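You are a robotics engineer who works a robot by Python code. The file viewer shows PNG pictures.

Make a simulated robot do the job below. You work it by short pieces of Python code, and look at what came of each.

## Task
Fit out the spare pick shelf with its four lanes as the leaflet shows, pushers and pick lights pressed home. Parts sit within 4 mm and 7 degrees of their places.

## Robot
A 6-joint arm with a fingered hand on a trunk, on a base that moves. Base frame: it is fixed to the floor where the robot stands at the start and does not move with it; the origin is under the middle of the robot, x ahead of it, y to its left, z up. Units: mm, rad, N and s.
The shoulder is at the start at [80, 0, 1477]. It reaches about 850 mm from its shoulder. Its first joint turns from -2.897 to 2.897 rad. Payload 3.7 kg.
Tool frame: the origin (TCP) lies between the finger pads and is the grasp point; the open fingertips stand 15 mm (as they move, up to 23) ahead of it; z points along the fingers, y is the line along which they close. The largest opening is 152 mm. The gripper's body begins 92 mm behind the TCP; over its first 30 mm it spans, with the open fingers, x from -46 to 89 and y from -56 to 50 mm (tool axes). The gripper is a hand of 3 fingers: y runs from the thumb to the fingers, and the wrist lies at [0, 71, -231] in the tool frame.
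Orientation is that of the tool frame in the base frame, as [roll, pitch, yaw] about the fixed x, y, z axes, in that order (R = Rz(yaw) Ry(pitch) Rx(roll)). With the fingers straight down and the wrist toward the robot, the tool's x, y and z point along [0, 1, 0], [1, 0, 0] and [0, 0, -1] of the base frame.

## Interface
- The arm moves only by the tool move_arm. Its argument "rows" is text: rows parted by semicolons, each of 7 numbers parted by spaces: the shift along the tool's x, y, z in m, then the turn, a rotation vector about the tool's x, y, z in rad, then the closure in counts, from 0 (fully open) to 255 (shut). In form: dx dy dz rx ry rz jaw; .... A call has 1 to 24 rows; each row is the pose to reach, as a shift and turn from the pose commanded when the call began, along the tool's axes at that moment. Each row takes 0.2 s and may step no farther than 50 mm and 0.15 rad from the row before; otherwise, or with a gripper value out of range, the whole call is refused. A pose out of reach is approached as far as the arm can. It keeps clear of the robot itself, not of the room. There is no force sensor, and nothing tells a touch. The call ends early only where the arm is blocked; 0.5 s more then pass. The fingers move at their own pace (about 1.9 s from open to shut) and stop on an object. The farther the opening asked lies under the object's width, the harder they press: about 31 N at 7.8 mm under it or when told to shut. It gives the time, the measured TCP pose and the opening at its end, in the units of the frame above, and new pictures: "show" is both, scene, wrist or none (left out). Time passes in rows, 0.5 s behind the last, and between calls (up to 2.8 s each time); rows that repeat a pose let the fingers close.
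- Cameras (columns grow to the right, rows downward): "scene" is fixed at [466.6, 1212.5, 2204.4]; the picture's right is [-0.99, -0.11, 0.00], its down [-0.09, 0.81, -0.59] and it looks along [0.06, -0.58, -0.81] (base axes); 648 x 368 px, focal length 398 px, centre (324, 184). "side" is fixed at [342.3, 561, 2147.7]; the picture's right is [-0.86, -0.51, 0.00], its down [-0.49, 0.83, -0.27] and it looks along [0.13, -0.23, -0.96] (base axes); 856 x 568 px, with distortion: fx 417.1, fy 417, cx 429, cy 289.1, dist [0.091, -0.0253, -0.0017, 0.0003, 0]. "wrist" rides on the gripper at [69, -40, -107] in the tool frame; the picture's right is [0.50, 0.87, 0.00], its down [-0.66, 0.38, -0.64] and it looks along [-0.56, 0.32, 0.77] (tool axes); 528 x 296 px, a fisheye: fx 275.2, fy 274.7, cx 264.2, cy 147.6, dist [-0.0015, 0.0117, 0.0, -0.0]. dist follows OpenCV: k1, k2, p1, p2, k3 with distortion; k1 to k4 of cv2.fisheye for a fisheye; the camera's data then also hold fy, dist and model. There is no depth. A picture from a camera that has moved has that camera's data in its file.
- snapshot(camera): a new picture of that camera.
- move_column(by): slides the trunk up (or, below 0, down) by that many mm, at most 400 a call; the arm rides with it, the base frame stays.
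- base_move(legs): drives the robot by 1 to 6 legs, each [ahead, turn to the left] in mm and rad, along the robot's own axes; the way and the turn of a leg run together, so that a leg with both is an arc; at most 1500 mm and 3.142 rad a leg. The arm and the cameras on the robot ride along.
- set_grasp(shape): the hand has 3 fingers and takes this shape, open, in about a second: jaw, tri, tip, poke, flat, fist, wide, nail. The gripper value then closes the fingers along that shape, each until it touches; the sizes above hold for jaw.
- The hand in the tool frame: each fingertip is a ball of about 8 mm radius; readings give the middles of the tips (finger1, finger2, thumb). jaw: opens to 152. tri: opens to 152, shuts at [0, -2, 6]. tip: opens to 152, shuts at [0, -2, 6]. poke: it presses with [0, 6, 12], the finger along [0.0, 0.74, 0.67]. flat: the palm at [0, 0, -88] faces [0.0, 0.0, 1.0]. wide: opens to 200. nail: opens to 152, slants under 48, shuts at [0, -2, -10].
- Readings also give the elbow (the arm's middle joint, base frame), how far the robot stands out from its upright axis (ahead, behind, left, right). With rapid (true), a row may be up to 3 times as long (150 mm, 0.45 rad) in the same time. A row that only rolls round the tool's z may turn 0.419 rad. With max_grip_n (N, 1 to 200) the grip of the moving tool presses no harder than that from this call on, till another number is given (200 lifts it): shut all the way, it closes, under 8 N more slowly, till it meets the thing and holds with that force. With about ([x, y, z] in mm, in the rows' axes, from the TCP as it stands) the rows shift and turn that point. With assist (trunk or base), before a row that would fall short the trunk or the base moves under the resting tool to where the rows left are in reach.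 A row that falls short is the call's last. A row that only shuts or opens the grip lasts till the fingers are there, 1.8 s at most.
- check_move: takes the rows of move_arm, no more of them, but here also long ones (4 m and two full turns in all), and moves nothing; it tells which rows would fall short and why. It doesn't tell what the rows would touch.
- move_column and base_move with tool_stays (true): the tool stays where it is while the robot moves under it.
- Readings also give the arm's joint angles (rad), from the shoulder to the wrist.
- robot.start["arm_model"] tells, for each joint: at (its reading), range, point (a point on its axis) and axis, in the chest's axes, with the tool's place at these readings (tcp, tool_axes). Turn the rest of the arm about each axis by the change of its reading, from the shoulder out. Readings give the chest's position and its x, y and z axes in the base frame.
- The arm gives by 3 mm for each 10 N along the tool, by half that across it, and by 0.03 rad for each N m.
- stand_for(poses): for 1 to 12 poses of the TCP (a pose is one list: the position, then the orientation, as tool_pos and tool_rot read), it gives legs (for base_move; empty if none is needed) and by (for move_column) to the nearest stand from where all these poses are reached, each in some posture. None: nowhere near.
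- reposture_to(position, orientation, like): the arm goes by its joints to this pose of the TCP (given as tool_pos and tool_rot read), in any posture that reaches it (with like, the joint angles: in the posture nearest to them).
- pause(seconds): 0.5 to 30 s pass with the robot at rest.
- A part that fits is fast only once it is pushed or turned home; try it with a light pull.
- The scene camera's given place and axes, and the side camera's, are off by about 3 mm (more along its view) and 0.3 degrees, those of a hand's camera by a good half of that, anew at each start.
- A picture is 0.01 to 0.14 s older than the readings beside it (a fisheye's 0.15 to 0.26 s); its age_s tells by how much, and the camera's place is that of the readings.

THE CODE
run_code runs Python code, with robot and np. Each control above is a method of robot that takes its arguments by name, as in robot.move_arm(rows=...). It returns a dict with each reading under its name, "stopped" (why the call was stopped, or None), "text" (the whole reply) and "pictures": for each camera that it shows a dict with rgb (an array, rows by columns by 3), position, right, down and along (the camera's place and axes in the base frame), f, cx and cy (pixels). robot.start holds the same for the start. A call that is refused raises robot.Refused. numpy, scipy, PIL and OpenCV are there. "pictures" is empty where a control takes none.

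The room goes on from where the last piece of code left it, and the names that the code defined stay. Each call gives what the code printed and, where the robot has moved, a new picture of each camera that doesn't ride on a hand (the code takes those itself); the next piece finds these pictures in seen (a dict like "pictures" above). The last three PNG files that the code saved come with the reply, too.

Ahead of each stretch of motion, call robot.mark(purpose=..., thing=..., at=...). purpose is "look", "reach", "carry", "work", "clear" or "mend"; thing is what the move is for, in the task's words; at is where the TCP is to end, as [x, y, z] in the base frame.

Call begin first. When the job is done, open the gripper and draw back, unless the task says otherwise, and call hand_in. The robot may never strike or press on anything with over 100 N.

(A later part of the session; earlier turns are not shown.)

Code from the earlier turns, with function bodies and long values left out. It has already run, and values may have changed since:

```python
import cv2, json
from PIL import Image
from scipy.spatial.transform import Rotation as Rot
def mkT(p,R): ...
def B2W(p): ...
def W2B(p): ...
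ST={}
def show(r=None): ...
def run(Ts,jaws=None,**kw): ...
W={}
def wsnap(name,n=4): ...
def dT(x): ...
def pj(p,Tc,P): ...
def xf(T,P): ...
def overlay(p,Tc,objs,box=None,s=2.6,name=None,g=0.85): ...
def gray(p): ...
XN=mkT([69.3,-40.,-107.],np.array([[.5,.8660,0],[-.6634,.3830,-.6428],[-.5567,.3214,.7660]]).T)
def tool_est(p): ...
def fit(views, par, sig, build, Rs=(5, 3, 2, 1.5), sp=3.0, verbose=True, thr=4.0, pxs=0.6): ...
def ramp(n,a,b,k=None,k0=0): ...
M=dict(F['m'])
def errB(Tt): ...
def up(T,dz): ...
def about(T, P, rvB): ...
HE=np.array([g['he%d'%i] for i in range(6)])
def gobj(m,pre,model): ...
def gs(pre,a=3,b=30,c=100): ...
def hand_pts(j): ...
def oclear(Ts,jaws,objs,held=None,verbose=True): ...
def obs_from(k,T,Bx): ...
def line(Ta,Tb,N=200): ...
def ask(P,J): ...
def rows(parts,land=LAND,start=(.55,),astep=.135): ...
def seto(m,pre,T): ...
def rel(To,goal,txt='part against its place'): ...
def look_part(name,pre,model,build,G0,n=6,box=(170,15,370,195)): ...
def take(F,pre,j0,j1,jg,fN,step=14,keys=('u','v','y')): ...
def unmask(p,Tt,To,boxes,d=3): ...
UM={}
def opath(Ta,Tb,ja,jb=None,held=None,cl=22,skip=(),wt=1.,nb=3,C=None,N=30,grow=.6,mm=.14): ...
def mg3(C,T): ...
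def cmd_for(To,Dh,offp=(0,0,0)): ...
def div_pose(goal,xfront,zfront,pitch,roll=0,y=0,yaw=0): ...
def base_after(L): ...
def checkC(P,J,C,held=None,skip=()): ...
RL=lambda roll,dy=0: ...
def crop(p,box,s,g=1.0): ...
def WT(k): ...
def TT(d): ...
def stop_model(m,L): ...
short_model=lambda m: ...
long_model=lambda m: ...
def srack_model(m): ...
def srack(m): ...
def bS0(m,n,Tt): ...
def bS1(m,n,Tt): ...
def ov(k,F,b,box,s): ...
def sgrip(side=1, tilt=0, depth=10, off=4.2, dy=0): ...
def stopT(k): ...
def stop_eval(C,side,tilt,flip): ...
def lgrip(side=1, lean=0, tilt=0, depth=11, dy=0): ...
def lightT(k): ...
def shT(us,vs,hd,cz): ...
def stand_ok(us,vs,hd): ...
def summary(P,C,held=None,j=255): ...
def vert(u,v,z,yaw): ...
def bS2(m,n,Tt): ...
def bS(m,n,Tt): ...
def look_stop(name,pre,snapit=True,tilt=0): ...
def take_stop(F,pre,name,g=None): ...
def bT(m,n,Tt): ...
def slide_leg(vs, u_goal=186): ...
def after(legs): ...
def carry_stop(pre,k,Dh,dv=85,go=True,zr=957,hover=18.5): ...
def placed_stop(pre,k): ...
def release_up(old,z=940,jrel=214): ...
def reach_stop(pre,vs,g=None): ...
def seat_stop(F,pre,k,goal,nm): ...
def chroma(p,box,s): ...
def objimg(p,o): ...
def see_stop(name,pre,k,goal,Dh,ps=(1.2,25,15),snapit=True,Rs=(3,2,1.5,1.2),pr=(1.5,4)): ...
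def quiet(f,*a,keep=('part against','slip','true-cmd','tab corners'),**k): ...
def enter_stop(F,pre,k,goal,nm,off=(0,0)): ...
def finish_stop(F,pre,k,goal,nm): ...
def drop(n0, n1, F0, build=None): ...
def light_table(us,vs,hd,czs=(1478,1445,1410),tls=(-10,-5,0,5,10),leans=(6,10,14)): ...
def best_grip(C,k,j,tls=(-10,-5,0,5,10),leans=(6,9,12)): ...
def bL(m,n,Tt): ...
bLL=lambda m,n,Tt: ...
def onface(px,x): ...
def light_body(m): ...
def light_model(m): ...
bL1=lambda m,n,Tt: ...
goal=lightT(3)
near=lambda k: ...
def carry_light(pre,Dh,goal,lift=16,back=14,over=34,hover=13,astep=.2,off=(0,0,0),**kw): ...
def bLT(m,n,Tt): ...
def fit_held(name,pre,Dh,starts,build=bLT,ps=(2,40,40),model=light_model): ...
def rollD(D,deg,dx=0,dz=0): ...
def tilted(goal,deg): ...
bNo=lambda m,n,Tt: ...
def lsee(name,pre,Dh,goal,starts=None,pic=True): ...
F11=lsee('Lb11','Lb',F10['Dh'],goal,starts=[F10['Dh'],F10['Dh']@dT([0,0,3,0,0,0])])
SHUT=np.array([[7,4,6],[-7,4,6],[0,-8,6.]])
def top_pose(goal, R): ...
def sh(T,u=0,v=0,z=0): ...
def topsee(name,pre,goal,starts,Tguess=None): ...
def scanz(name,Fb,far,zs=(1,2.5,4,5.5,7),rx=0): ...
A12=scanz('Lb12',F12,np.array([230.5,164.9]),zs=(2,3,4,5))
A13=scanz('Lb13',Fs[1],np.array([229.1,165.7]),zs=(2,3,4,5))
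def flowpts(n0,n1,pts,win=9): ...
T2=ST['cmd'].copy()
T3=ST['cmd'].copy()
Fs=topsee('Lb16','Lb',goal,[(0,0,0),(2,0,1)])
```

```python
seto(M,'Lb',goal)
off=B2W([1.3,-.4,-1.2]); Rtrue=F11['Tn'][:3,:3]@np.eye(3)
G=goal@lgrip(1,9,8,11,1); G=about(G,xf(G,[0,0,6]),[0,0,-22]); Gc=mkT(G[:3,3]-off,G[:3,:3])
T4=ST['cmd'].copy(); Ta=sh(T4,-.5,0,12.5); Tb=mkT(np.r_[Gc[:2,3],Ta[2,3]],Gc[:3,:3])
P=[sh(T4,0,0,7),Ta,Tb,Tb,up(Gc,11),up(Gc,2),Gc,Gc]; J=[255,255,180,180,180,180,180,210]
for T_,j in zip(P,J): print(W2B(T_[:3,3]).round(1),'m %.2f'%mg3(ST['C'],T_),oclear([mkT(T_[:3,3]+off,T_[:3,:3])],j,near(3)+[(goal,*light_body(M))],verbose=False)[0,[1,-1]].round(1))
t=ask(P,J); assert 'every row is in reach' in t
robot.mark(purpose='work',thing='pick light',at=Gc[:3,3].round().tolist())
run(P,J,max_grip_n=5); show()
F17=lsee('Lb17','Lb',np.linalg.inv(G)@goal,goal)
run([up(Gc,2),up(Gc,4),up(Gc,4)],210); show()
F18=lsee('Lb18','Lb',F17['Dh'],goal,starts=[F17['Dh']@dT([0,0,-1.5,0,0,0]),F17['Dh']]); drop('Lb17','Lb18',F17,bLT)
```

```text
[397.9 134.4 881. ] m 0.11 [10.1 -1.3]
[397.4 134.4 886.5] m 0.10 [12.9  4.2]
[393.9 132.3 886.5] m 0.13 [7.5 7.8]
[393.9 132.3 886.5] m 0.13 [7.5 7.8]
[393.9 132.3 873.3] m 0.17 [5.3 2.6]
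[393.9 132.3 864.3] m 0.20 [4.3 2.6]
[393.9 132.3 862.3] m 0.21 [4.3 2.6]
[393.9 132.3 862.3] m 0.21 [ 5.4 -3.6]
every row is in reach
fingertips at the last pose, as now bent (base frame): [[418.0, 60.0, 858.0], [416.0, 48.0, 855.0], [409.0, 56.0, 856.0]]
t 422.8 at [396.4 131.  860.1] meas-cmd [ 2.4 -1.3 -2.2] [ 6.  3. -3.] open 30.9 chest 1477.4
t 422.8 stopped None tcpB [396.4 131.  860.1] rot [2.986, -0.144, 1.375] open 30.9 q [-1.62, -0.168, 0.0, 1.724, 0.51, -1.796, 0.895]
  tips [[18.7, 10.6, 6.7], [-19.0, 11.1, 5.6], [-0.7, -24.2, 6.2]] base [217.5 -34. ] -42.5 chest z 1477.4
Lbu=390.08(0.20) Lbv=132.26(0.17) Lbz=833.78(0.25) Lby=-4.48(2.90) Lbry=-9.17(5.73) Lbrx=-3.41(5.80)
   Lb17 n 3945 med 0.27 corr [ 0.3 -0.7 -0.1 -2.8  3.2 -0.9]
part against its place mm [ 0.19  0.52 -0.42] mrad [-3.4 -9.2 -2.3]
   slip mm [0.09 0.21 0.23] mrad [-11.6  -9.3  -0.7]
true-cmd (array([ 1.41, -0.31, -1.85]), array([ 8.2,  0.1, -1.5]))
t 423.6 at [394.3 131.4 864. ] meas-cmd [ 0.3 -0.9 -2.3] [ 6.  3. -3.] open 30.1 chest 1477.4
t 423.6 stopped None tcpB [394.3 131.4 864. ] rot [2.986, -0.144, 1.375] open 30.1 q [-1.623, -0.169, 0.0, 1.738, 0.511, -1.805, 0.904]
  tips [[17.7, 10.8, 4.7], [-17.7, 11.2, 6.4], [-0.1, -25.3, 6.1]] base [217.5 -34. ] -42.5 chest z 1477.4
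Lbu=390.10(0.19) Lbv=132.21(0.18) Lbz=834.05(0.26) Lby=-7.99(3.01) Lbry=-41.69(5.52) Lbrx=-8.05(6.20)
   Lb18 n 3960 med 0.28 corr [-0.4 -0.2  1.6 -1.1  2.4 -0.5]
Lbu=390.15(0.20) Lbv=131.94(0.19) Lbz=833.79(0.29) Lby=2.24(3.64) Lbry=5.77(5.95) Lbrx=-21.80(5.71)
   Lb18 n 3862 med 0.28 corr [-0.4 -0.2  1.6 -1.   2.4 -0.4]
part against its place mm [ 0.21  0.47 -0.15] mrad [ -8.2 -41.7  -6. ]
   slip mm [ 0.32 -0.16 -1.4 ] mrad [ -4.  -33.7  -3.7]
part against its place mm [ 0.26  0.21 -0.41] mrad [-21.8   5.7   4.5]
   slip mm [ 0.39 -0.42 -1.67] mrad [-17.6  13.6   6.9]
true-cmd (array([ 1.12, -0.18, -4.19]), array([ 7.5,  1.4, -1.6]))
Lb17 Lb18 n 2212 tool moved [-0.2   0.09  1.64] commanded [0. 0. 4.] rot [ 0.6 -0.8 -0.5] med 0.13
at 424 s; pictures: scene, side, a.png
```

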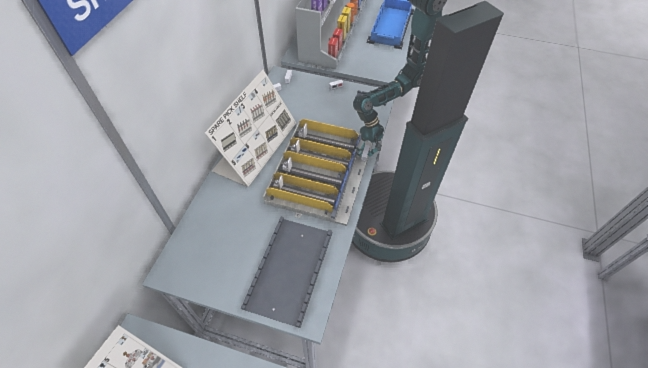

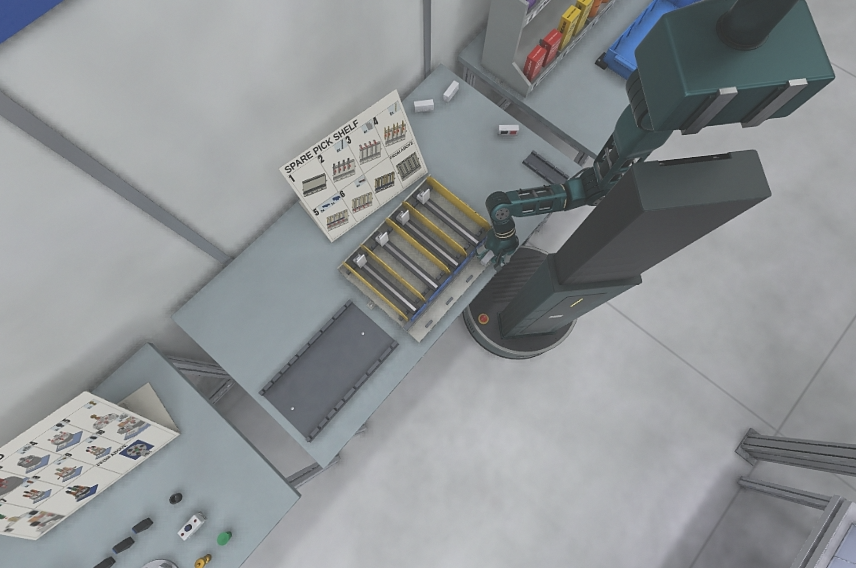

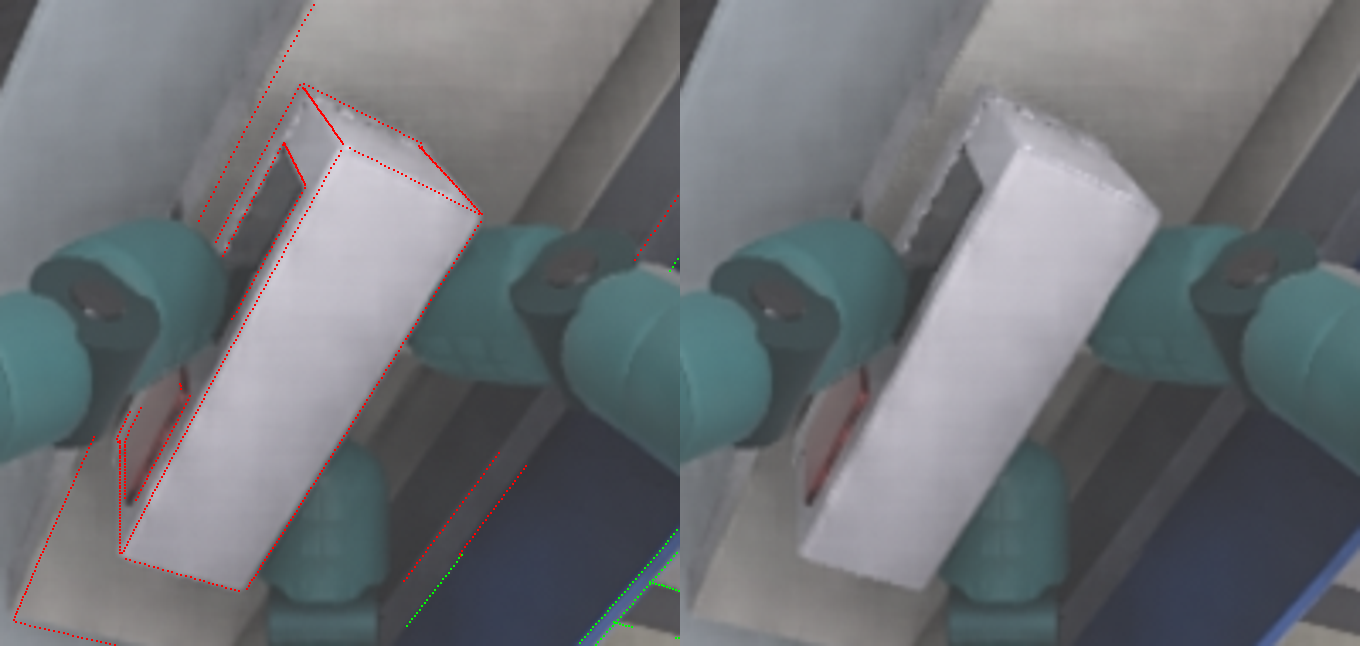

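```python
obs_from('Lb',goal,light_body(M)[1]); C=ST['C']
for ln in(12,14,16):
    s=''
    for tl in(-4,0,4,8):
        g=lgrip(1,ln,tl,depth=11); T=gobj(M,'La',light_model)[0]@g; a=min(mg3(C,up(T,z)) for z in(0,36))
        T=lightT(2)@lgrip(1,ln-6,tl,depth=11); b=min(mg3(C,up(T,z)) for z in(-8,30)); s+='  t%d %.2f/%.2f'%(tl,a,b)
    print('  lean',ln,s)
def lg(ln,tl,depth=11,dy=1):
    g=lgrip(1,ln,tl,depth,dy); c=xf(g,[0,0,6]); R=Rot.from_rotvec([0,0,-np.sin(np.radians(ln))*np.sin(np.radians(tl))]).as_matrix(); return mkT(c+R@(g[:3,3]-c),R@g[:3,:3])
gLa=lg(14,3); G=gobj(M,'La',light_model)[0]@gLa; Tpre=up(G,36)
Tn=up(Gc,1.2); Ta=sh(Tn,-2,0,34)
D=opath(Ta,Tpre,182,166,cl=26); P=rows([(line(Tn,Ta),20),(D,47)],astep=.2); J=ramp(len(P),182,166,k=len(P)-4,k0=3)
checkC(P,J,C); ask(P,J)
print(W2B(xf(G,hand_pts(166)[[0,7,14],:3])).round(1))
```

```text
lean 12   t-4 0.10/0.10  t0 0.10/0.12  t4 0.10/0.15  t8 0.10/0.18
  lean 14   t-4 0.11/0.12  t0 0.11/0.14  t4 0.11/0.17  t8 0.11/0.20
  lean 16   t-4 0.12/0.13  t0 0.12/0.15  t4 0.12/0.18  t8 0.12/0.22
0 [393. 132. 874.] tilt 12 m 0.17 [-1.63 -0.17  1.78  0.51 -1.84  0.93] 0 Lb
1 [392. 132. 893.] tilt 12 m 0.10 [-1.63 -0.18  1.86  0.52 -1.9   0.97] 12 s1
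2 [385. 120. 918.] tilt 17 m 0.11 [-1.51 -0.28  2.01  0.63 -1.89  0.94] 25 s1
3 [391. 102. 950.] tilt 24 m 0.14 [-1.32 -0.4   2.18  0.71 -1.87  0.88] 39 d0
4 [422.  73. 962.] tilt 27 m 0.11 [-1.13 -0.45  2.25  0.67 -1.86  0.82] 36 d0
5 [455.  41. 957.] tilt 27 m 0.10 [-1.   -0.43  2.23  0.6  -1.86  0.78] 26 d0
6 [485.   9. 948.] tilt 27 m 0.10 [-0.89 -0.39  2.19  0.53 -1.87  0.74] 37 d0
7 [513. -25. 937.] tilt 27 m 0.13 [-0.78 -0.33  2.12  0.48 -1.87  0.71] 62 d0
8 [540. -60. 927.] tilt 26 m 0.14 [-0.67 -0.26  2.04  0.44 -1.87  0.68] 81 bench
9 [565. -96. 917.] tilt 26 m 0.14 [-0.56 -0.18  1.94  0.42 -1.87  0.65] 71 bench
10 [ 589. -134.  909.] tilt 25 m 0.14 [-0.45 -0.09  1.82  0.42 -1.87  0.62] 63 bench
11 [ 611. -173.  903.] tilt 25 m 0.15 [-0.33  0.01  1.69  0.44 -1.86  0.58] 58 bench
12 [ 631. -213.  900.] tilt 24 m 0.15 [-0.23  0.11  1.54  0.47 -1.86  0.54] 32 La
13 [ 648. -254.  897.] tilt 23 m 0.15 [-0.15  0.25  1.35  0.47 -1.86  0.48] 27 La
14 [ 651. -279.  887.] tilt 17 m 0.13 [-0.18  0.38  1.14  0.32 -1.88  0.4 ] 13 La
15 [ 649. -284.  884.] tilt 15 m 0.11 [-0.2   0.41  1.08  0.23 -1.89  0.37] 10 La
16 [ 648. -285.  884.] tilt 14 m 0.11 [-0.21  0.42  1.07  0.21 -1.9   0.36] 10 La
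17 [ 648. -285.  884.] tilt 14 m 0.11 [-0.21  0.42  1.06  0.2  -1.9   0.36] 9 La
18 [ 648. -285.  884.] tilt 14 m 0.11 [-0.21  0.42  1.06  0.2  -1.9   0.36] 9 La
every row is in reach
fingertips at the last pose, as now bent (base frame): [[606.0, -405.0, 881.0], [574.0, -423.0, 878.0], [573.0, -383.0, 870.0]]
[[ 683.2 -280.   847.6]
 [ 636.7 -318.9  844.5]
 [ 627.7 -260.   833.3]]
at 424 s; pictures: scene, side
```

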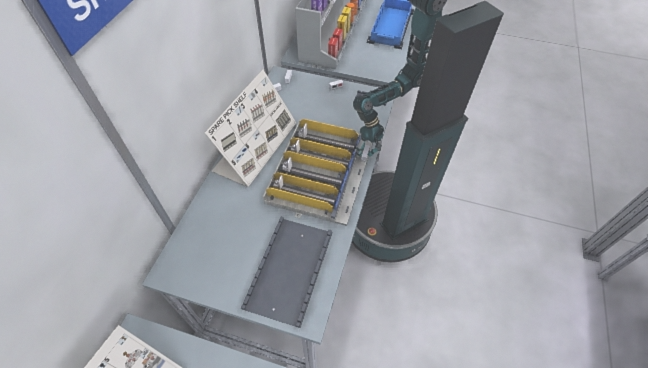

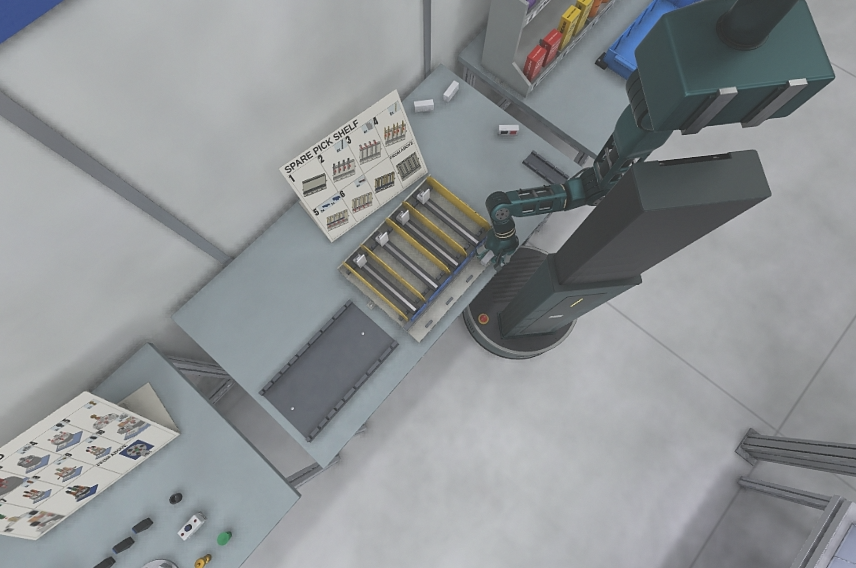

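```python
robot.mark(purpose='clear',thing='pick light',at=Ta[:3,3].round().tolist())
run([Tn,Tn],[210,182]); F19=lsee('Lb19','Lb',F17['Dh'],goal,starts=[F17['Dh']@dT([0,0,-1,0,0,0]),F17['Dh']@dT([0,0,-1,0,-30,0])],pic=False)
ok=abs(F19['rel'][2,3])<1.2 and F19['rel'][2,2]>.999
if ok:
    P2=P[:-3]+[P[-2],P[-1]]; J2=J[:-3]+[J[-1]]*2
    robot.mark(purpose='reach',thing='pick light',at=G[:3,3].round().tolist()); run(P2,J2,rapid=True); show()
    bL2=lambda m,n,Tt:[gobj(m,'La',light_model),gobj(m,'Lc',light_body),gobj(m,'Ld',light_body)]
    F=look_part('La0','La',light_model,bL2,gLa)
```

```text
t 425.1 at [394.2 130.1 862.8] meas-cmd [ 0.3 -2.2 -0.7] [ 6.  3. -3.] open 44.1 chest 1477.4
Lbu=389.92(0.18) Lbv=132.38(0.16) Lbz=834.47(0.24) Lby=-4.71(2.62) Lbry=-47.91(5.33) Lbrx=2.10(5.70)
   Lb19 n 3900 med 0.27 corr [ 0.2  0.5  0.8 -1.5  3.1 -0.9]
Lbu=390.00(0.18) Lbv=132.39(0.16) Lbz=834.48(0.24) Lby=-4.60(2.61) Lbry=-51.25(5.40) Lbrx=2.60(5.69)
   Lb19 n 3901 med 0.27 corr [ 0.2  0.5  0.8 -1.5  3.1 -0.9]
part against its place mm [0.03 0.64 0.26] mrad [  2.  -47.9  -2.5]
   slip mm [ 0.61 -0.04 -0.8 ] mrad [  5.6 -39.9  -0.6]
part against its place mm [0.11 0.65 0.28] mrad [  2.5 -51.3  -2.3]
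   slip mm [ 0.68 -0.04 -0.79] mrad [  6.1 -43.2  -0.5]
true-cmd (array([ 0.66, -0.14, -1.57]), array([ 8.1,  1.3, -1.2]))
at 425 s; pictures: scene, side
```

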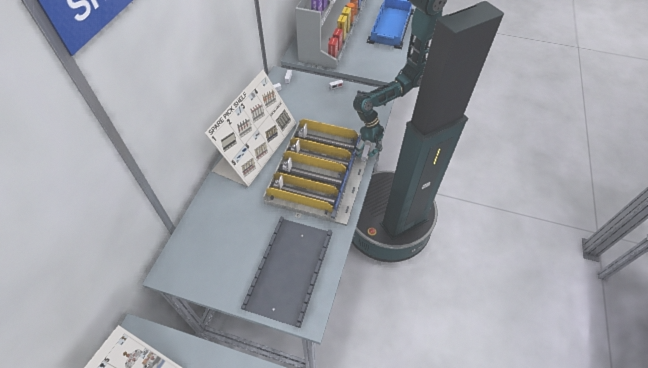

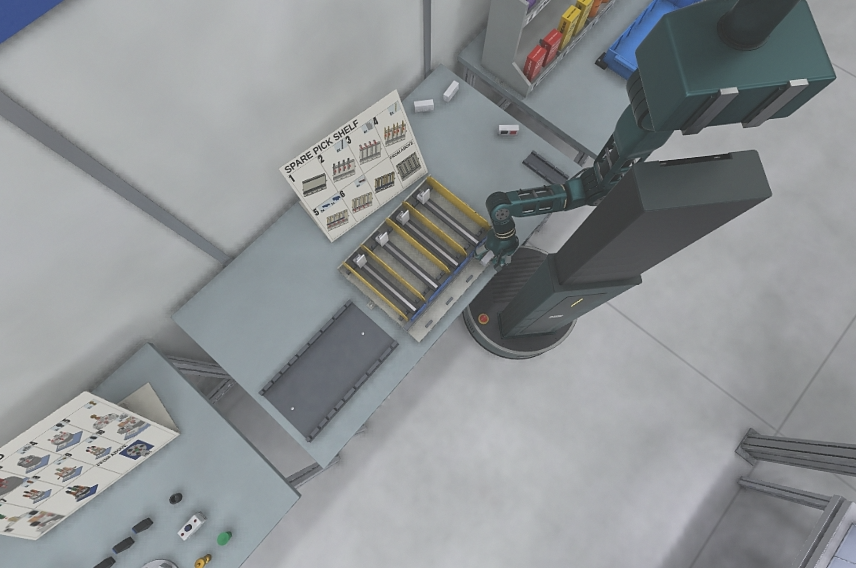

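```python
Tt=top_pose(goal@dT([-.5,0,0,0,0,0]),F19['Tn'][:3,:3]); off=B2W([1.,-.3,-1.3]); Ttc=mkT(Tt[:3,3]-off,ST['cmd'][:3,:3]); Th=up(Ttc,9)
print(W2B(xf(Tt,SHUT)-goal[:3,3]).round(1),W2B(Th[:3,3]-Tn[:3,3]))
Tm=up(Tn,13); Tm2=sh(Th,1.5,-.5,-3)
P_=[Tm,Tm2,Th,Th,up(Ttc,3.5),up(Ttc,-1.5),up(Ttc,-6.4),up(Ttc,-6.4)]; J_=[182,182,182,255,255,255,255,255]
t=ask(P_,J_); assert 'every row is in reach' in t
robot.mark(purpose='work',thing='pick light',at=up(Tt,2)[:3,3].round().tolist())
run(P_,J_,max_grip_n=30); show()
Fs=topsee('Lb20','Lb',goal,[(0,0,0),(3,0,.5)])
```

```text
[[ 6.9  9.4 42.9]
 [ 6.8 -4.5 40.8]
 [-5.   2.8 40. ]] [-3.11050937  1.42234752 28.13427693]
every row is in reach
fingertips at the last pose, as now bent (base frame): [[431.0, 79.0, 876.0], [421.0, 28.0, 868.0], [382.0, 63.0, 865.0]]
t 428.4 at [392.9 131.5 882.3] meas-cmd [ 2.1 -2.3  6.1] [11. -2. -1.] open 0.2 chest 1478.0
t 428.4 stopped None tcpB [392.9 131.5 882.3] rot [2.981, -0.149, 1.378] open 0.2 q [-1.63, -0.176, 0.0, 1.812, 0.52, -1.854, 0.942]
  tips [[5.3, 3.1, 6.2], [-4.9, 3.1, 6.3], [0.4, -5.1, 5.3]] base [217.5 -34. ] -42.5 chest z 1478.0
Lbu=390.01(0.22) Lbv=132.11(0.18) Lbz=834.81(0.59) Lby=1.30(4.42) Lbry=-28.00(7.19) Lbrx=-16.29(7.18)
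   Lb20 n 3964 med 0.26 corr [-0.2 -0.8  0.1  0.8 -1.8 -0.4]
Lbu=390.02(0.22) Lbv=132.16(0.18) Lbz=835.13(0.53) Lby=0.22(4.35) Lbry=-33.95(7.21) Lbrx=-16.91(6.92)
   Lb20 n 3968 med 0.26 corr [-0.2 -0.8  0.1  0.7 -1.8 -0.4]
part against its place mm [0.12 0.37 0.61] mrad [-16.2 -28.    3.3]
part against its place mm [0.13 0.42 0.93] mrad [-16.9 -34.    2.1]
true-cmd (array([ 1.96, -1.19,  5.58]), array([ 9.1, -0.8, -1.7])) tips [[7.0, 6.9, 42.8], [7.0, -3.2, 41.2], [-1.3, 2.1, 41.7]]
at 428 s; pictures: scene, side, a.png
```

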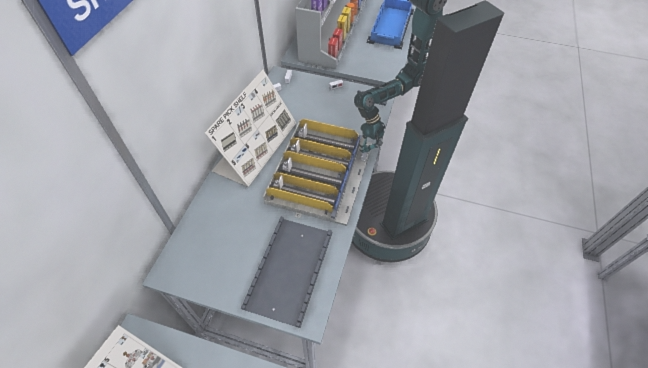

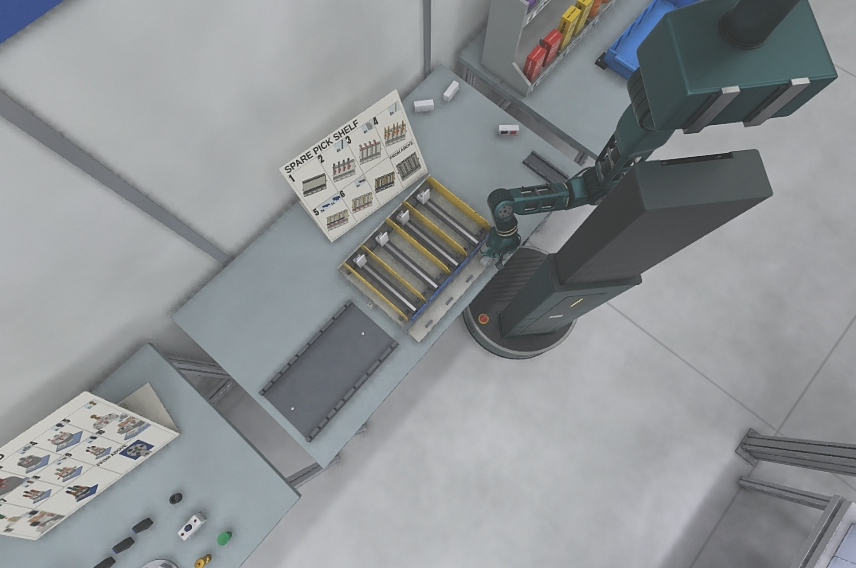

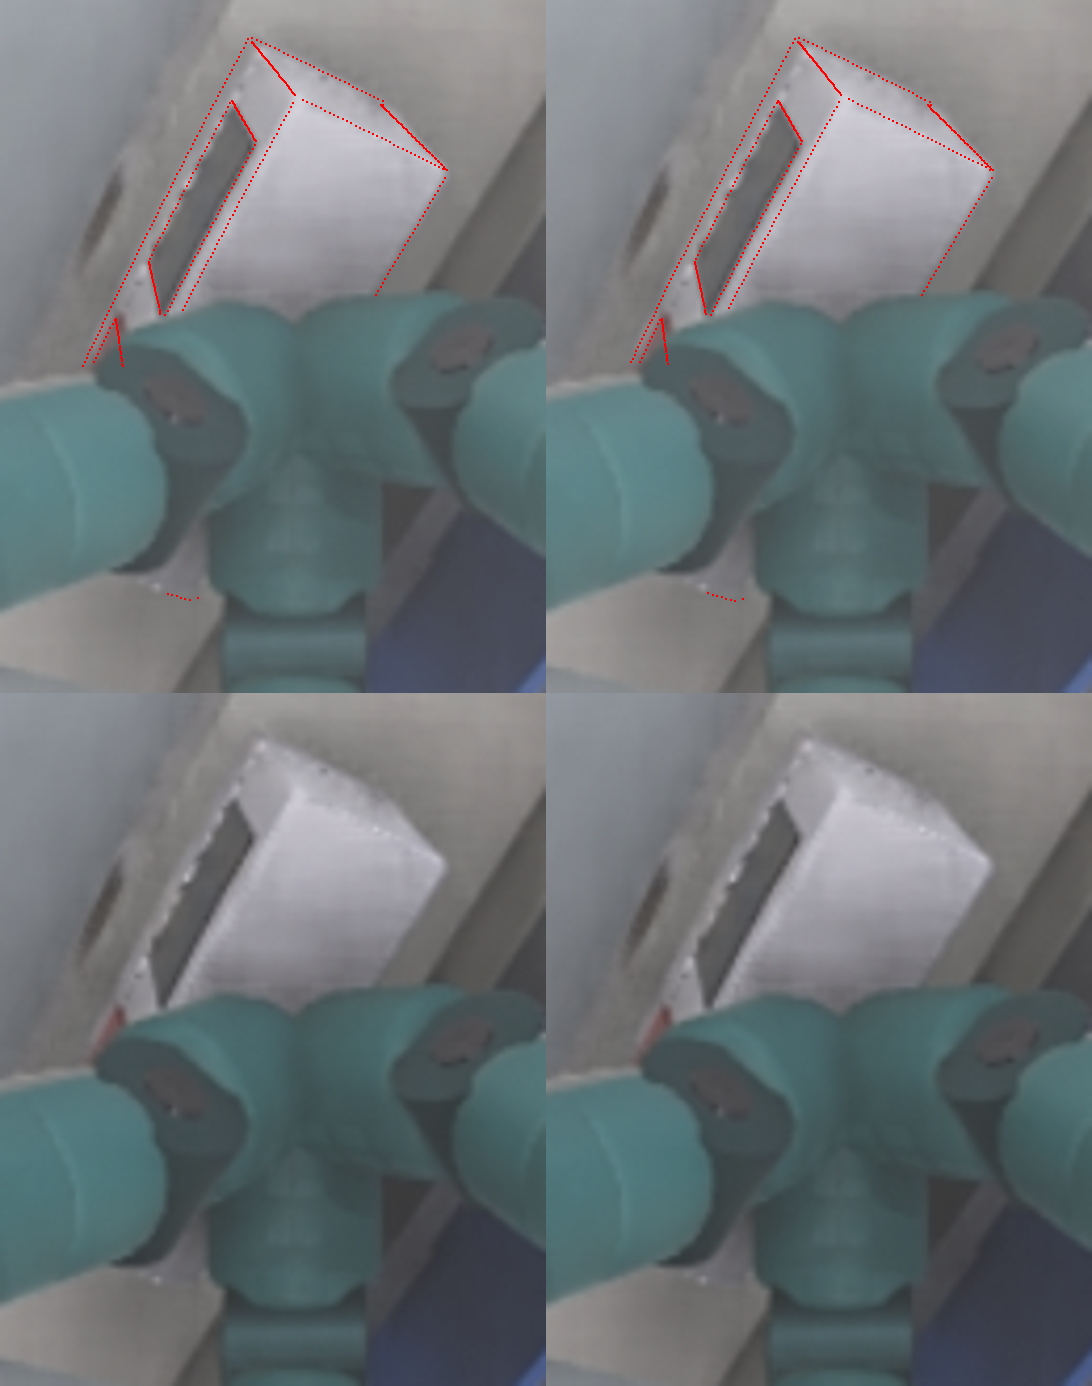

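```python
T5=sh(ST['cmd'],1.3,0,-1.5); run([T5,T5],255); show()
Fs=topsee('Lb21','Lb',goal,[(0,0,0),(2,0,.5)])
```

```text
t 428.9 at [393.  131.5 882.2] meas-cmd [ 0.9 -2.2  7.5] [11. -0.  2.] open 0.2 chest 1478.6
t 428.9 stopped None tcpB [393.  131.5 882.2] rot [2.983, -0.149, 1.38] open 0.2 q [-1.628, -0.173, 0.0, 1.808, 0.52, -1.857, 0.941]
  tips [[5.3, 3.1, 6.2], [-4.9, 3.1, 6.3], [0.4, -5.1, 5.3]] base [217.5 -34. ] -42.5 chest z 1478.6
Lbu=390.13(0.23) Lbv=132.21(0.18) Lbz=834.52(0.52) Lby=-2.82(4.50) Lbry=-19.33(7.74) Lbrx=-10.71(7.18)
   Lb21 n 4012 med 0.27 corr [-0.3 -0.4  0.5 -1.9  0.2  0.4]
Lbu=390.17(0.22) Lbv=132.26(0.18) Lbz=834.64(0.53) Lby=-3.23(4.44) Lbry=-23.52(7.69) Lbrx=-9.71(7.23)
   Lb21 n 4014 med 0.27 corr [-0.3 -0.4  0.5 -1.9  0.2  0.4]
part against its place mm [0.24 0.47 0.32] mrad [-10.7 -19.3  -0.7]
part against its place mm [0.28 0.52 0.44] mrad [ -9.7 -23.5  -1.2]
true-cmd (array([ 1.19, -1.18,  6.63]), array([10.8, -2. , -0.8])) tips [[7.5, 6.9, 42.4], [7.5, -3.2, 40.8], [-0.8, 2.1, 41.2]]
at 429 s; pictures: scene, side, a.png
```

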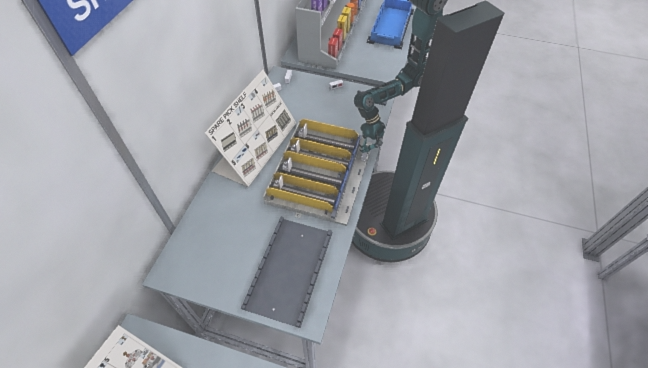

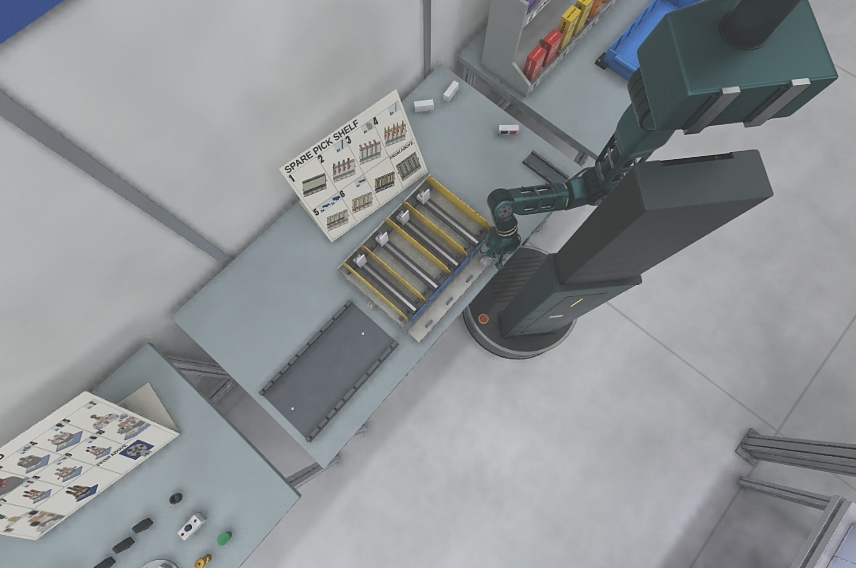

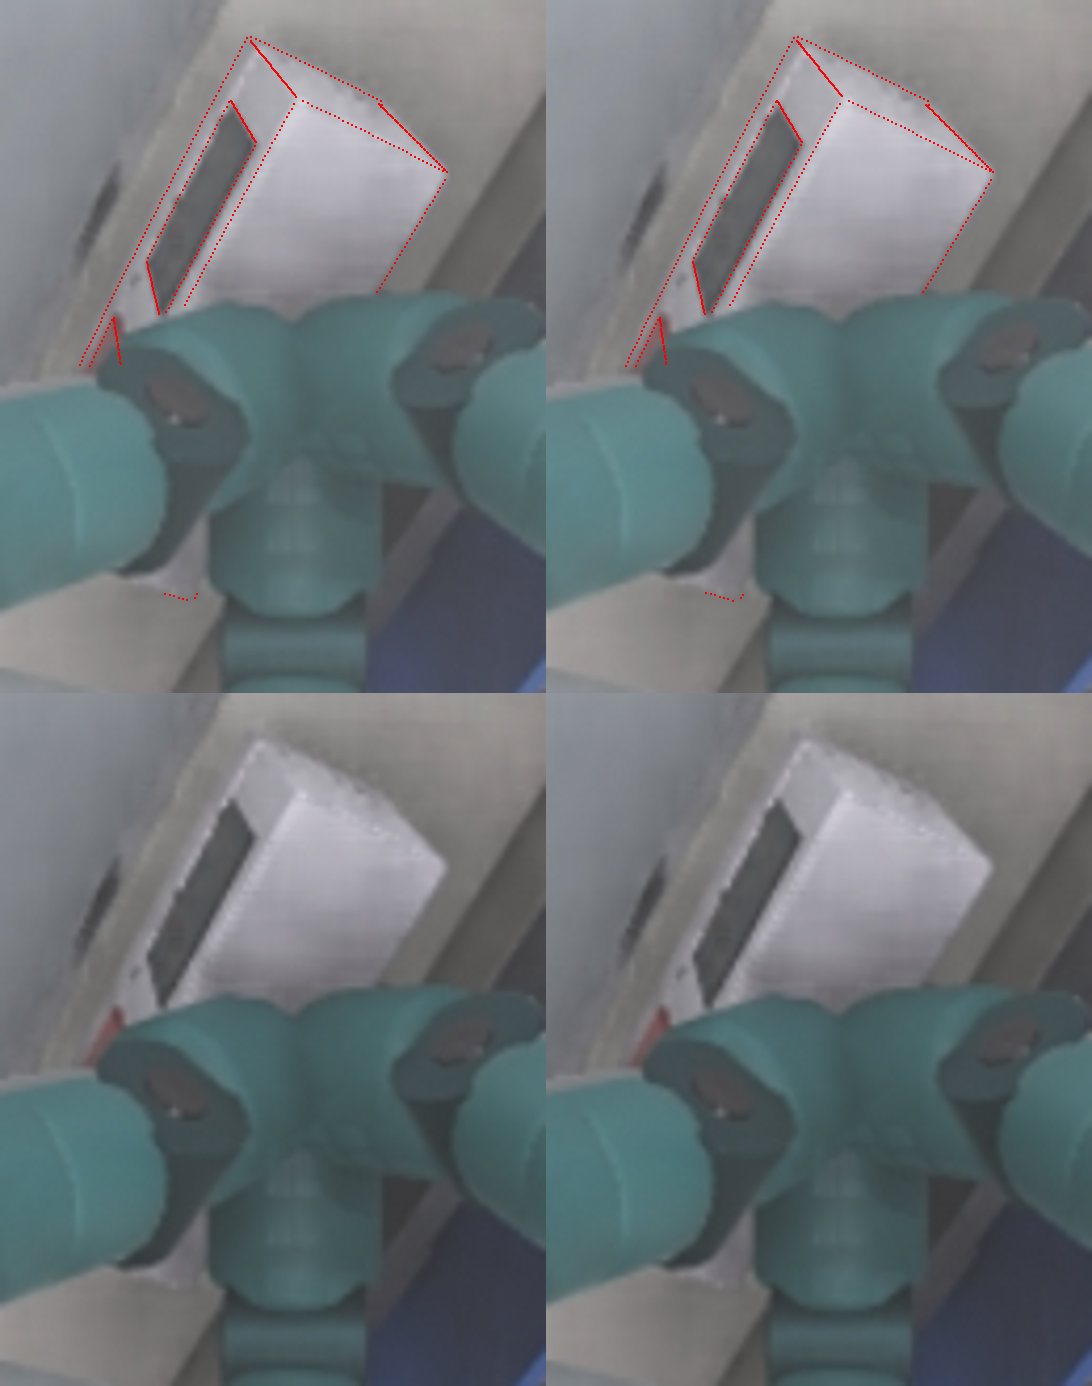

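```python
Tn=ST['cmd'].copy(); Ta=sh(Tn,0,0,22)
D=opath(Ta,Tpre,240,166,cl=26); P=rows([(line(Tn,Ta),14),(D,47)],astep=.2); P=P[:-3]+[P[-2],P[-1]]; J=ramp(len(P),255,166,k=len(P)-4,k0=3)
summary(P,ST['C'],None,200); t=ask(P,J); assert 'every row is in reach' in t
print([W2B(T[:3,3]).round(0).tolist() for T in P[:6]],J)
robot.mark(purpose='reach',thing='pick light',at=G[:3,3].round().tolist()); run(P,J,rapid=True); show()
bL2=lambda m,n,Tt:[gobj(m,'La',light_model),gobj(m,'Lc',light_body),gobj(m,'Ld',light_body)]
F=look_part('La0','La',light_model,bL2,gLa)
```

```text
rows 18 len 557 turn 1.6 max tilt 28 max u 649 min m 0.10 joint travel [1.5 1.1 1.5 0.9 0.2 0.6] clear 27 d0
every row is in reach
fingertips at the last pose, as now bent (base frame): [[591.0, -405.0, 877.0], [582.0, -410.0, 877.0], [582.0, -400.0, 876.0]]
[[392.0, 134.0, 882.0], [392.0, 134.0, 895.0], [388.0, 125.0, 914.0], [392.0, 115.0, 940.0], [418.0, 90.0, 957.0], [449.0, 58.0, 956.0]] [255.0, 255.0, 255.0, 248.64285714285714, 242.28571428571428, 235.92857142857144, 229.57142857142858, 223.21428571428572, 216.85714285714286, 210.5, 204.14285714285714, 197.78571428571428, 191.42857142857144, 185.07142857142856, 178.71428571428572, 172.35714285714286, 166, 166]
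t 432.7 at [ 649.2 -285.4  882. ] meas-cmd [ 1.2 -0.  -1.6] [1. 6. 0.] open 53.1 chest 1478.3
t 432.7 stopped None tcpB [ 649.2 -285.4  882. ] rot [2.901, -0.047, 0.507] open 53.1 q [-0.218, 0.436, 0.0, 1.037, 0.202, -1.885, 0.36]
  tips [[29.9, 17.7, 6.1], [-29.5, 16.7, 5.9], [0.2, -33.9, 5.9]] base [217.5 -34. ] -42.5 chest z 1478.3
Lau=642.06(0.63) Lav=-282.27(0.50) Lay=-867.01(3.10)
   La0 n 437 med 0.22 corr [-0.4  0.3  0.8 -0.2 -0.2  1.4]
true-cmd (array([ 1.97,  0.32, -1.62]), array([-0.3,  4.8, -0.8]))
hand against the grip mm [  5.29  10.62 -32.55] mrad [ 2.4 -5.6  6.5]
at 433 s; pictures: scene, side, a.png, b.png
```

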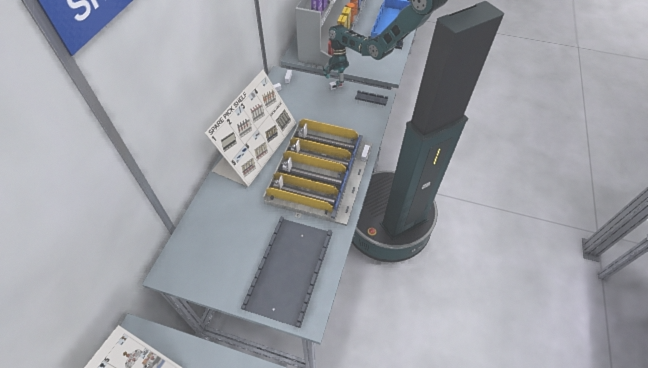

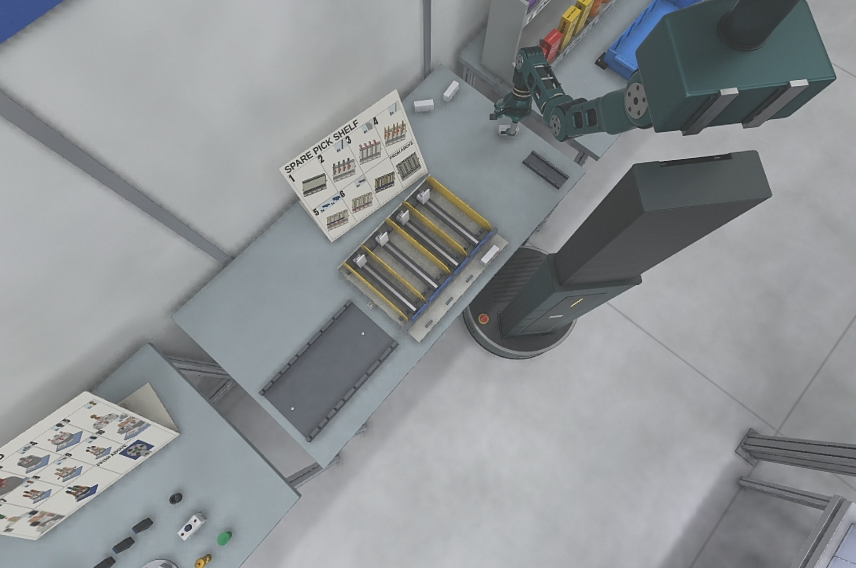

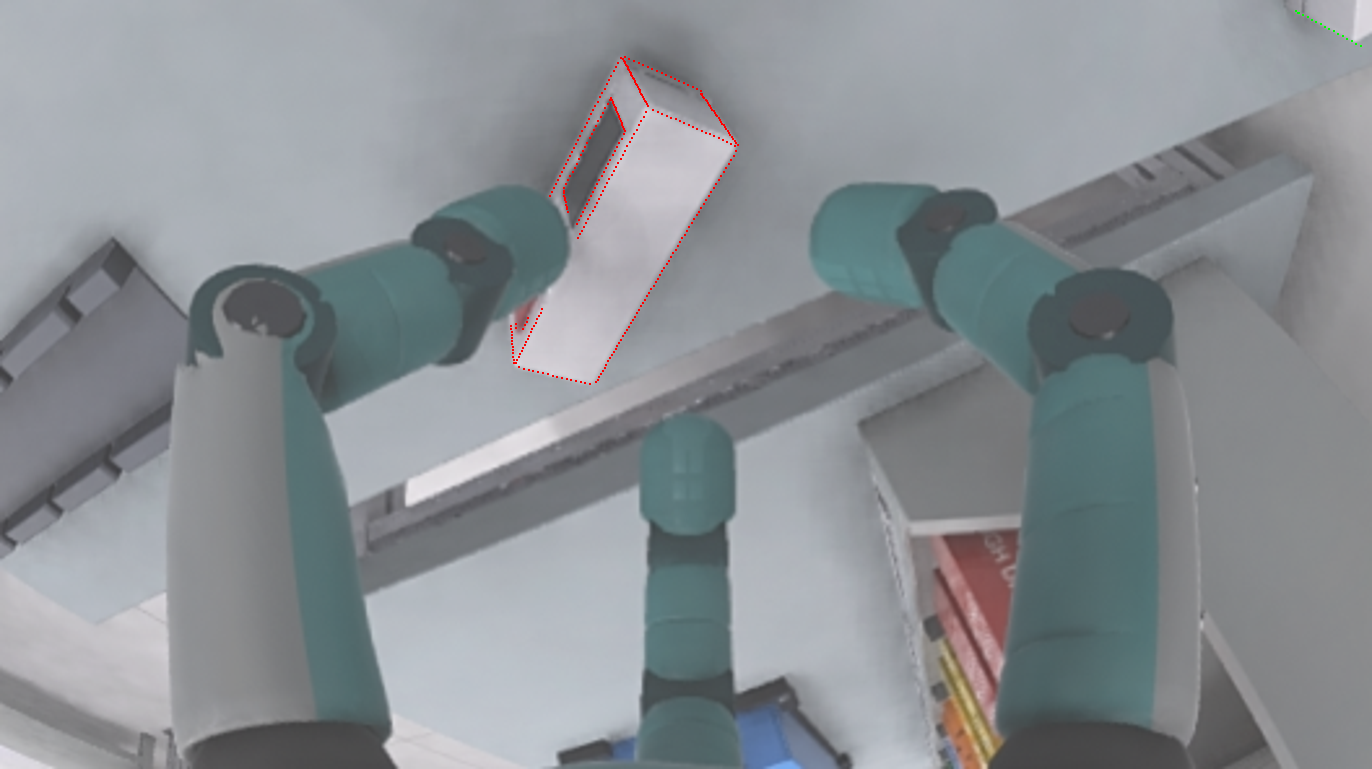

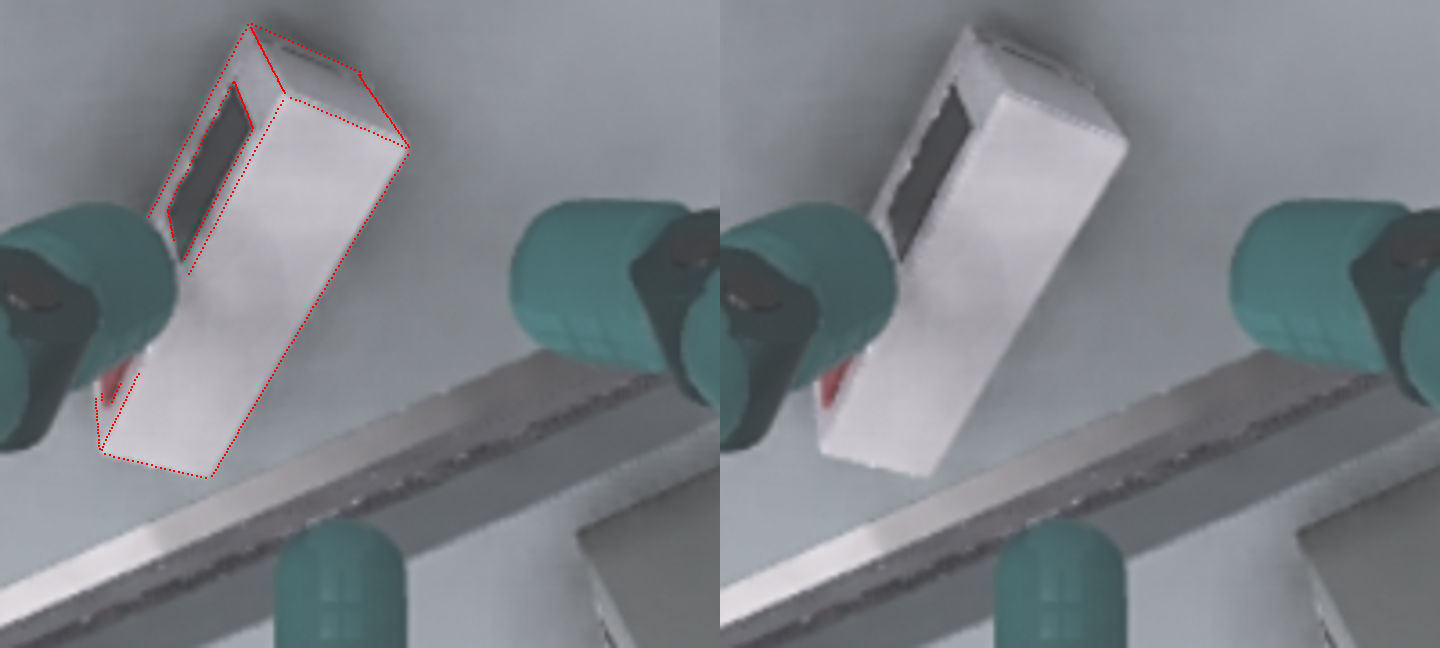

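```python
F['G']=up(F['G'],.6)
robot.mark(purpose='reach',thing='pick light',at=F['G'][:3,3].round().tolist())
Tg=take(F,'La',166,172,210,4)
def held_see(name,pre,D0,rolls=((2,0),(5,0),(8,-.5),(0,0)),build=bLT,goal=None,box=(185,28,325,203)):
    wsnap(name,6); Fs=fit_held(name,pre,D0,[rollD(D0,d,dx,d*.15) for d,dx in rolls],build=build)
    for F in Fs:
        if goal is not None: F['rel']=rel(F['To'],goal)
        rel(F['Dh'],D0,'   slip')
    ims=[overlay(W[name],F['Tc'][name],[gobj(F['m'],pre,light_model)],box=box,s=4) for F in Fs]
    while len(ims)<4: ims.append(np.array(Image.fromarray(crop(W[name],box,4)).resize(ims[0].shape[1::-1])))
    Image.fromarray(np.vstack([np.hstack(ims[:2]),np.hstack(ims[2:4])])).save('a.png'); print('true-cmd',errB(Fs[0]['Tn'])); return Fs
Fs=held_see('La1','La',np.linalg.inv(gLa),build=bL2)
```

```text
m0.27 q4 0.87 q6 -1.74 q7 0.31
t 435.3 at [ 645.8 -285.3  849.3] meas-cmd [ 2.   0.5 -0.5] [ 3.  4. -1.] open 30.9 chest 1478.3
t 435.3 stopped None tcpB [ 645.8 -285.3  849.3] rot [2.899, -0.054, 0.513] open 30.9 q [-0.209, 0.461, 0.0, 0.859, 0.194, -1.737, 0.311]
  tips [[18.9, 10.4, 5.0], [-18.5, 11.4, 4.6], [-0.6, -25.1, 5.9]] base [217.5 -34. ] -42.5 chest z 1478.3
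Traceback (most recent call last):
  File "code301", line 12, in <module>
    Fs=held_see('La1','La',np.linalg.inv(gLa),build=bL2)
  File "code301", line 5, in held_see
    wsnap(name,6); Fs=fit_held(name,pre,D0,[rollD(D0,d,dx,d*.15) for d,dx in rolls],build=build)
                      ~~~~~~~~^^^^^^^^^^^^^^^^^^^^^^^^^^^^^^^^^^^^^^^^^^^^^^^^^^^^^^^^^^^^^^^^^^
  File "code266", line 3, in fit_held
    F0=fit([(name,p,(1.2,4))],m,{'yaw':.01},lambda m,n,Tt:[o for o in build(m,n,Tt) if not np.allclose(o[0],gobj(m,pre,model)[0])],Rs=(5,3,2),thr=3,verbose=False); out=[]
ValueError: need at least one array to concatenate
at 435 s; pictures: scene, side
```

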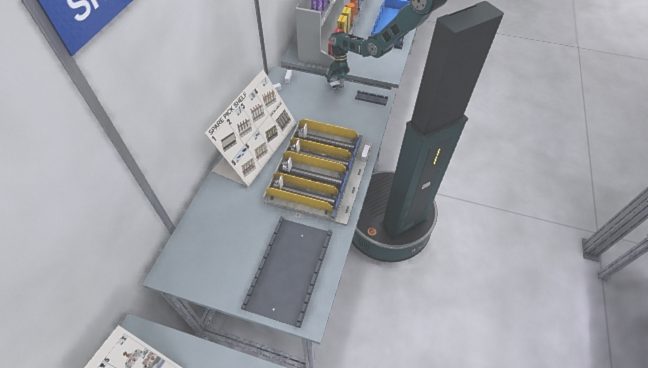

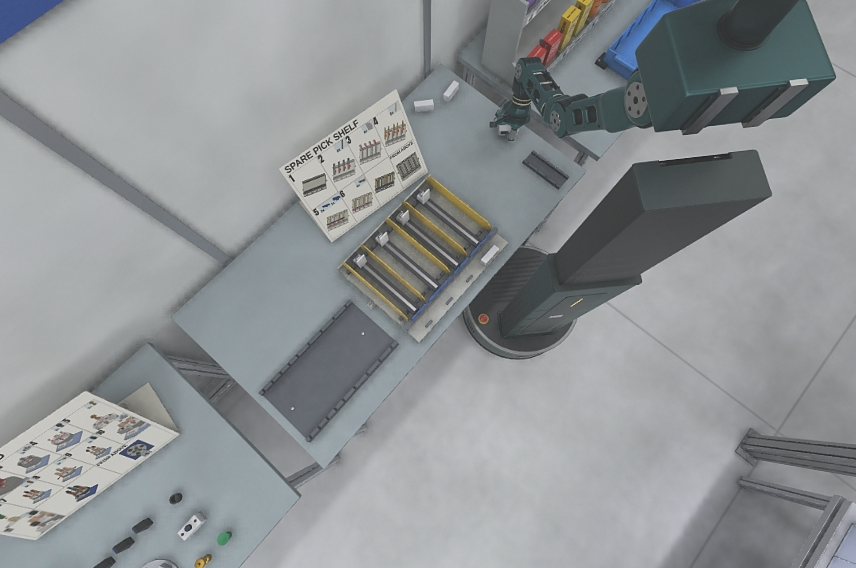

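```python
def inhand(name,pre,D0,rolls=((2,0),(5,0),(8,-.5),(11,-1)),box=(185,28,325,203)):
    p=W[name] if name in W else wsnap(name,6); T0=tool_est(p); out=[]
    for d,dx in rolls:
        D=rollD(D0,d,dx,d*.15); m=dict(M); seto(m,pre,T0@D); p['mask']=unmask(p,T0,T0@D,UM[light_model](m))
        F=fit([(name,p,(.05,.2))],m,gs(pre,2,40,40),lambda m,n,Tt:[gobj(m,pre,light_model)],Rs=(4,3,2,1.5),thr=2.5,sp=1.5); F['To']=gobj(F['m'],pre,light_model)[0]; F['Tn']=F['Tt'][name]; F['Dh']=np.linalg.inv(F['Tn'])@F['To']; rel(F['Dh'],D0,'   slip'); out.append(F)
    ims=[overlay(p,F['Tc'][name],[gobj(F['m'],pre,light_model)],box=box,s=4) for F in out]
    Image.fromarray(np.vstack([np.hstack(ims[:2]),np.hstack(ims[2:4])])).save('a.png'); return out
Fs=inhand('La1','La',np.linalg.inv(gLa))
for F in Fs: print(xf(np.linalg.inv(F['Dh']),np.array(ST['r']['fingertips'])).round(1).tolist())
```

```text
Lau=643.75(0.14) Lav=-282.20(0.25) Laz=822.01(0.27) Lay=-868.21(2.68) Lary=-86.62(4.84) Larx=6.19(4.64)
   La1 n 600 med 0.36 corr [-0. -0. -0.  0. -0. -0.]
   slip mm [ 1.07  0.54 -0.45] mrad [  3.5 -88.4  -1.7]
Lau=643.80(0.14) Lav=-282.22(0.25) Laz=822.04(0.27) Lay=-867.74(2.67) Lary=-88.83(4.90) Larx=6.66(4.63)
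   La1 n 593 med 0.38 corr [-0.  0. -0.  0. -0. -0.]
   slip mm [ 1.12  0.56 -0.42] mrad [  3.9 -90.6  -1.2]
Lau=643.84(0.14) Lav=-282.24(0.25) Laz=822.08(0.27) Lay=-867.48(2.66) Lary=-90.77(4.96) Larx=7.10(4.60)
   La1 n 596 med 0.39 corr [-0.  0. -0. -0. -0. -0.]
   slip mm [ 1.15  0.58 -0.38] mrad [  4.4 -92.6  -0.9]
Lau=643.90(0.14) Lav=-282.25(0.25) Laz=822.14(0.27) Lay=-867.07(2.64) Lary=-93.69(5.06) Larx=7.92(4.49)
   La1 n 600 med 0.40 corr [-0.  0. -0. -0. -0. -0.]
   slip mm [ 1.2   0.62 -0.32] mrad [  5.2 -95.5  -0.4]
[[17.3, 19.3, 24.4], [18.1, -18.1, 23.2], [-17.7, 0.2, 17.1]]
[[17.3, 19.3, 24.3], [18.1, -18.1, 23.1], [-17.7, 0.2, 17.1]]
[[17.3, 19.2, 24.2], [18.1, -18.2, 23.1], [-17.7, 0.2, 17.1]]
[[17.3, 19.2, 24.1], [18.1, -18.2, 23.0], [-17.7, 0.2, 17.1]]
at 435 s; pictures: a.png
```

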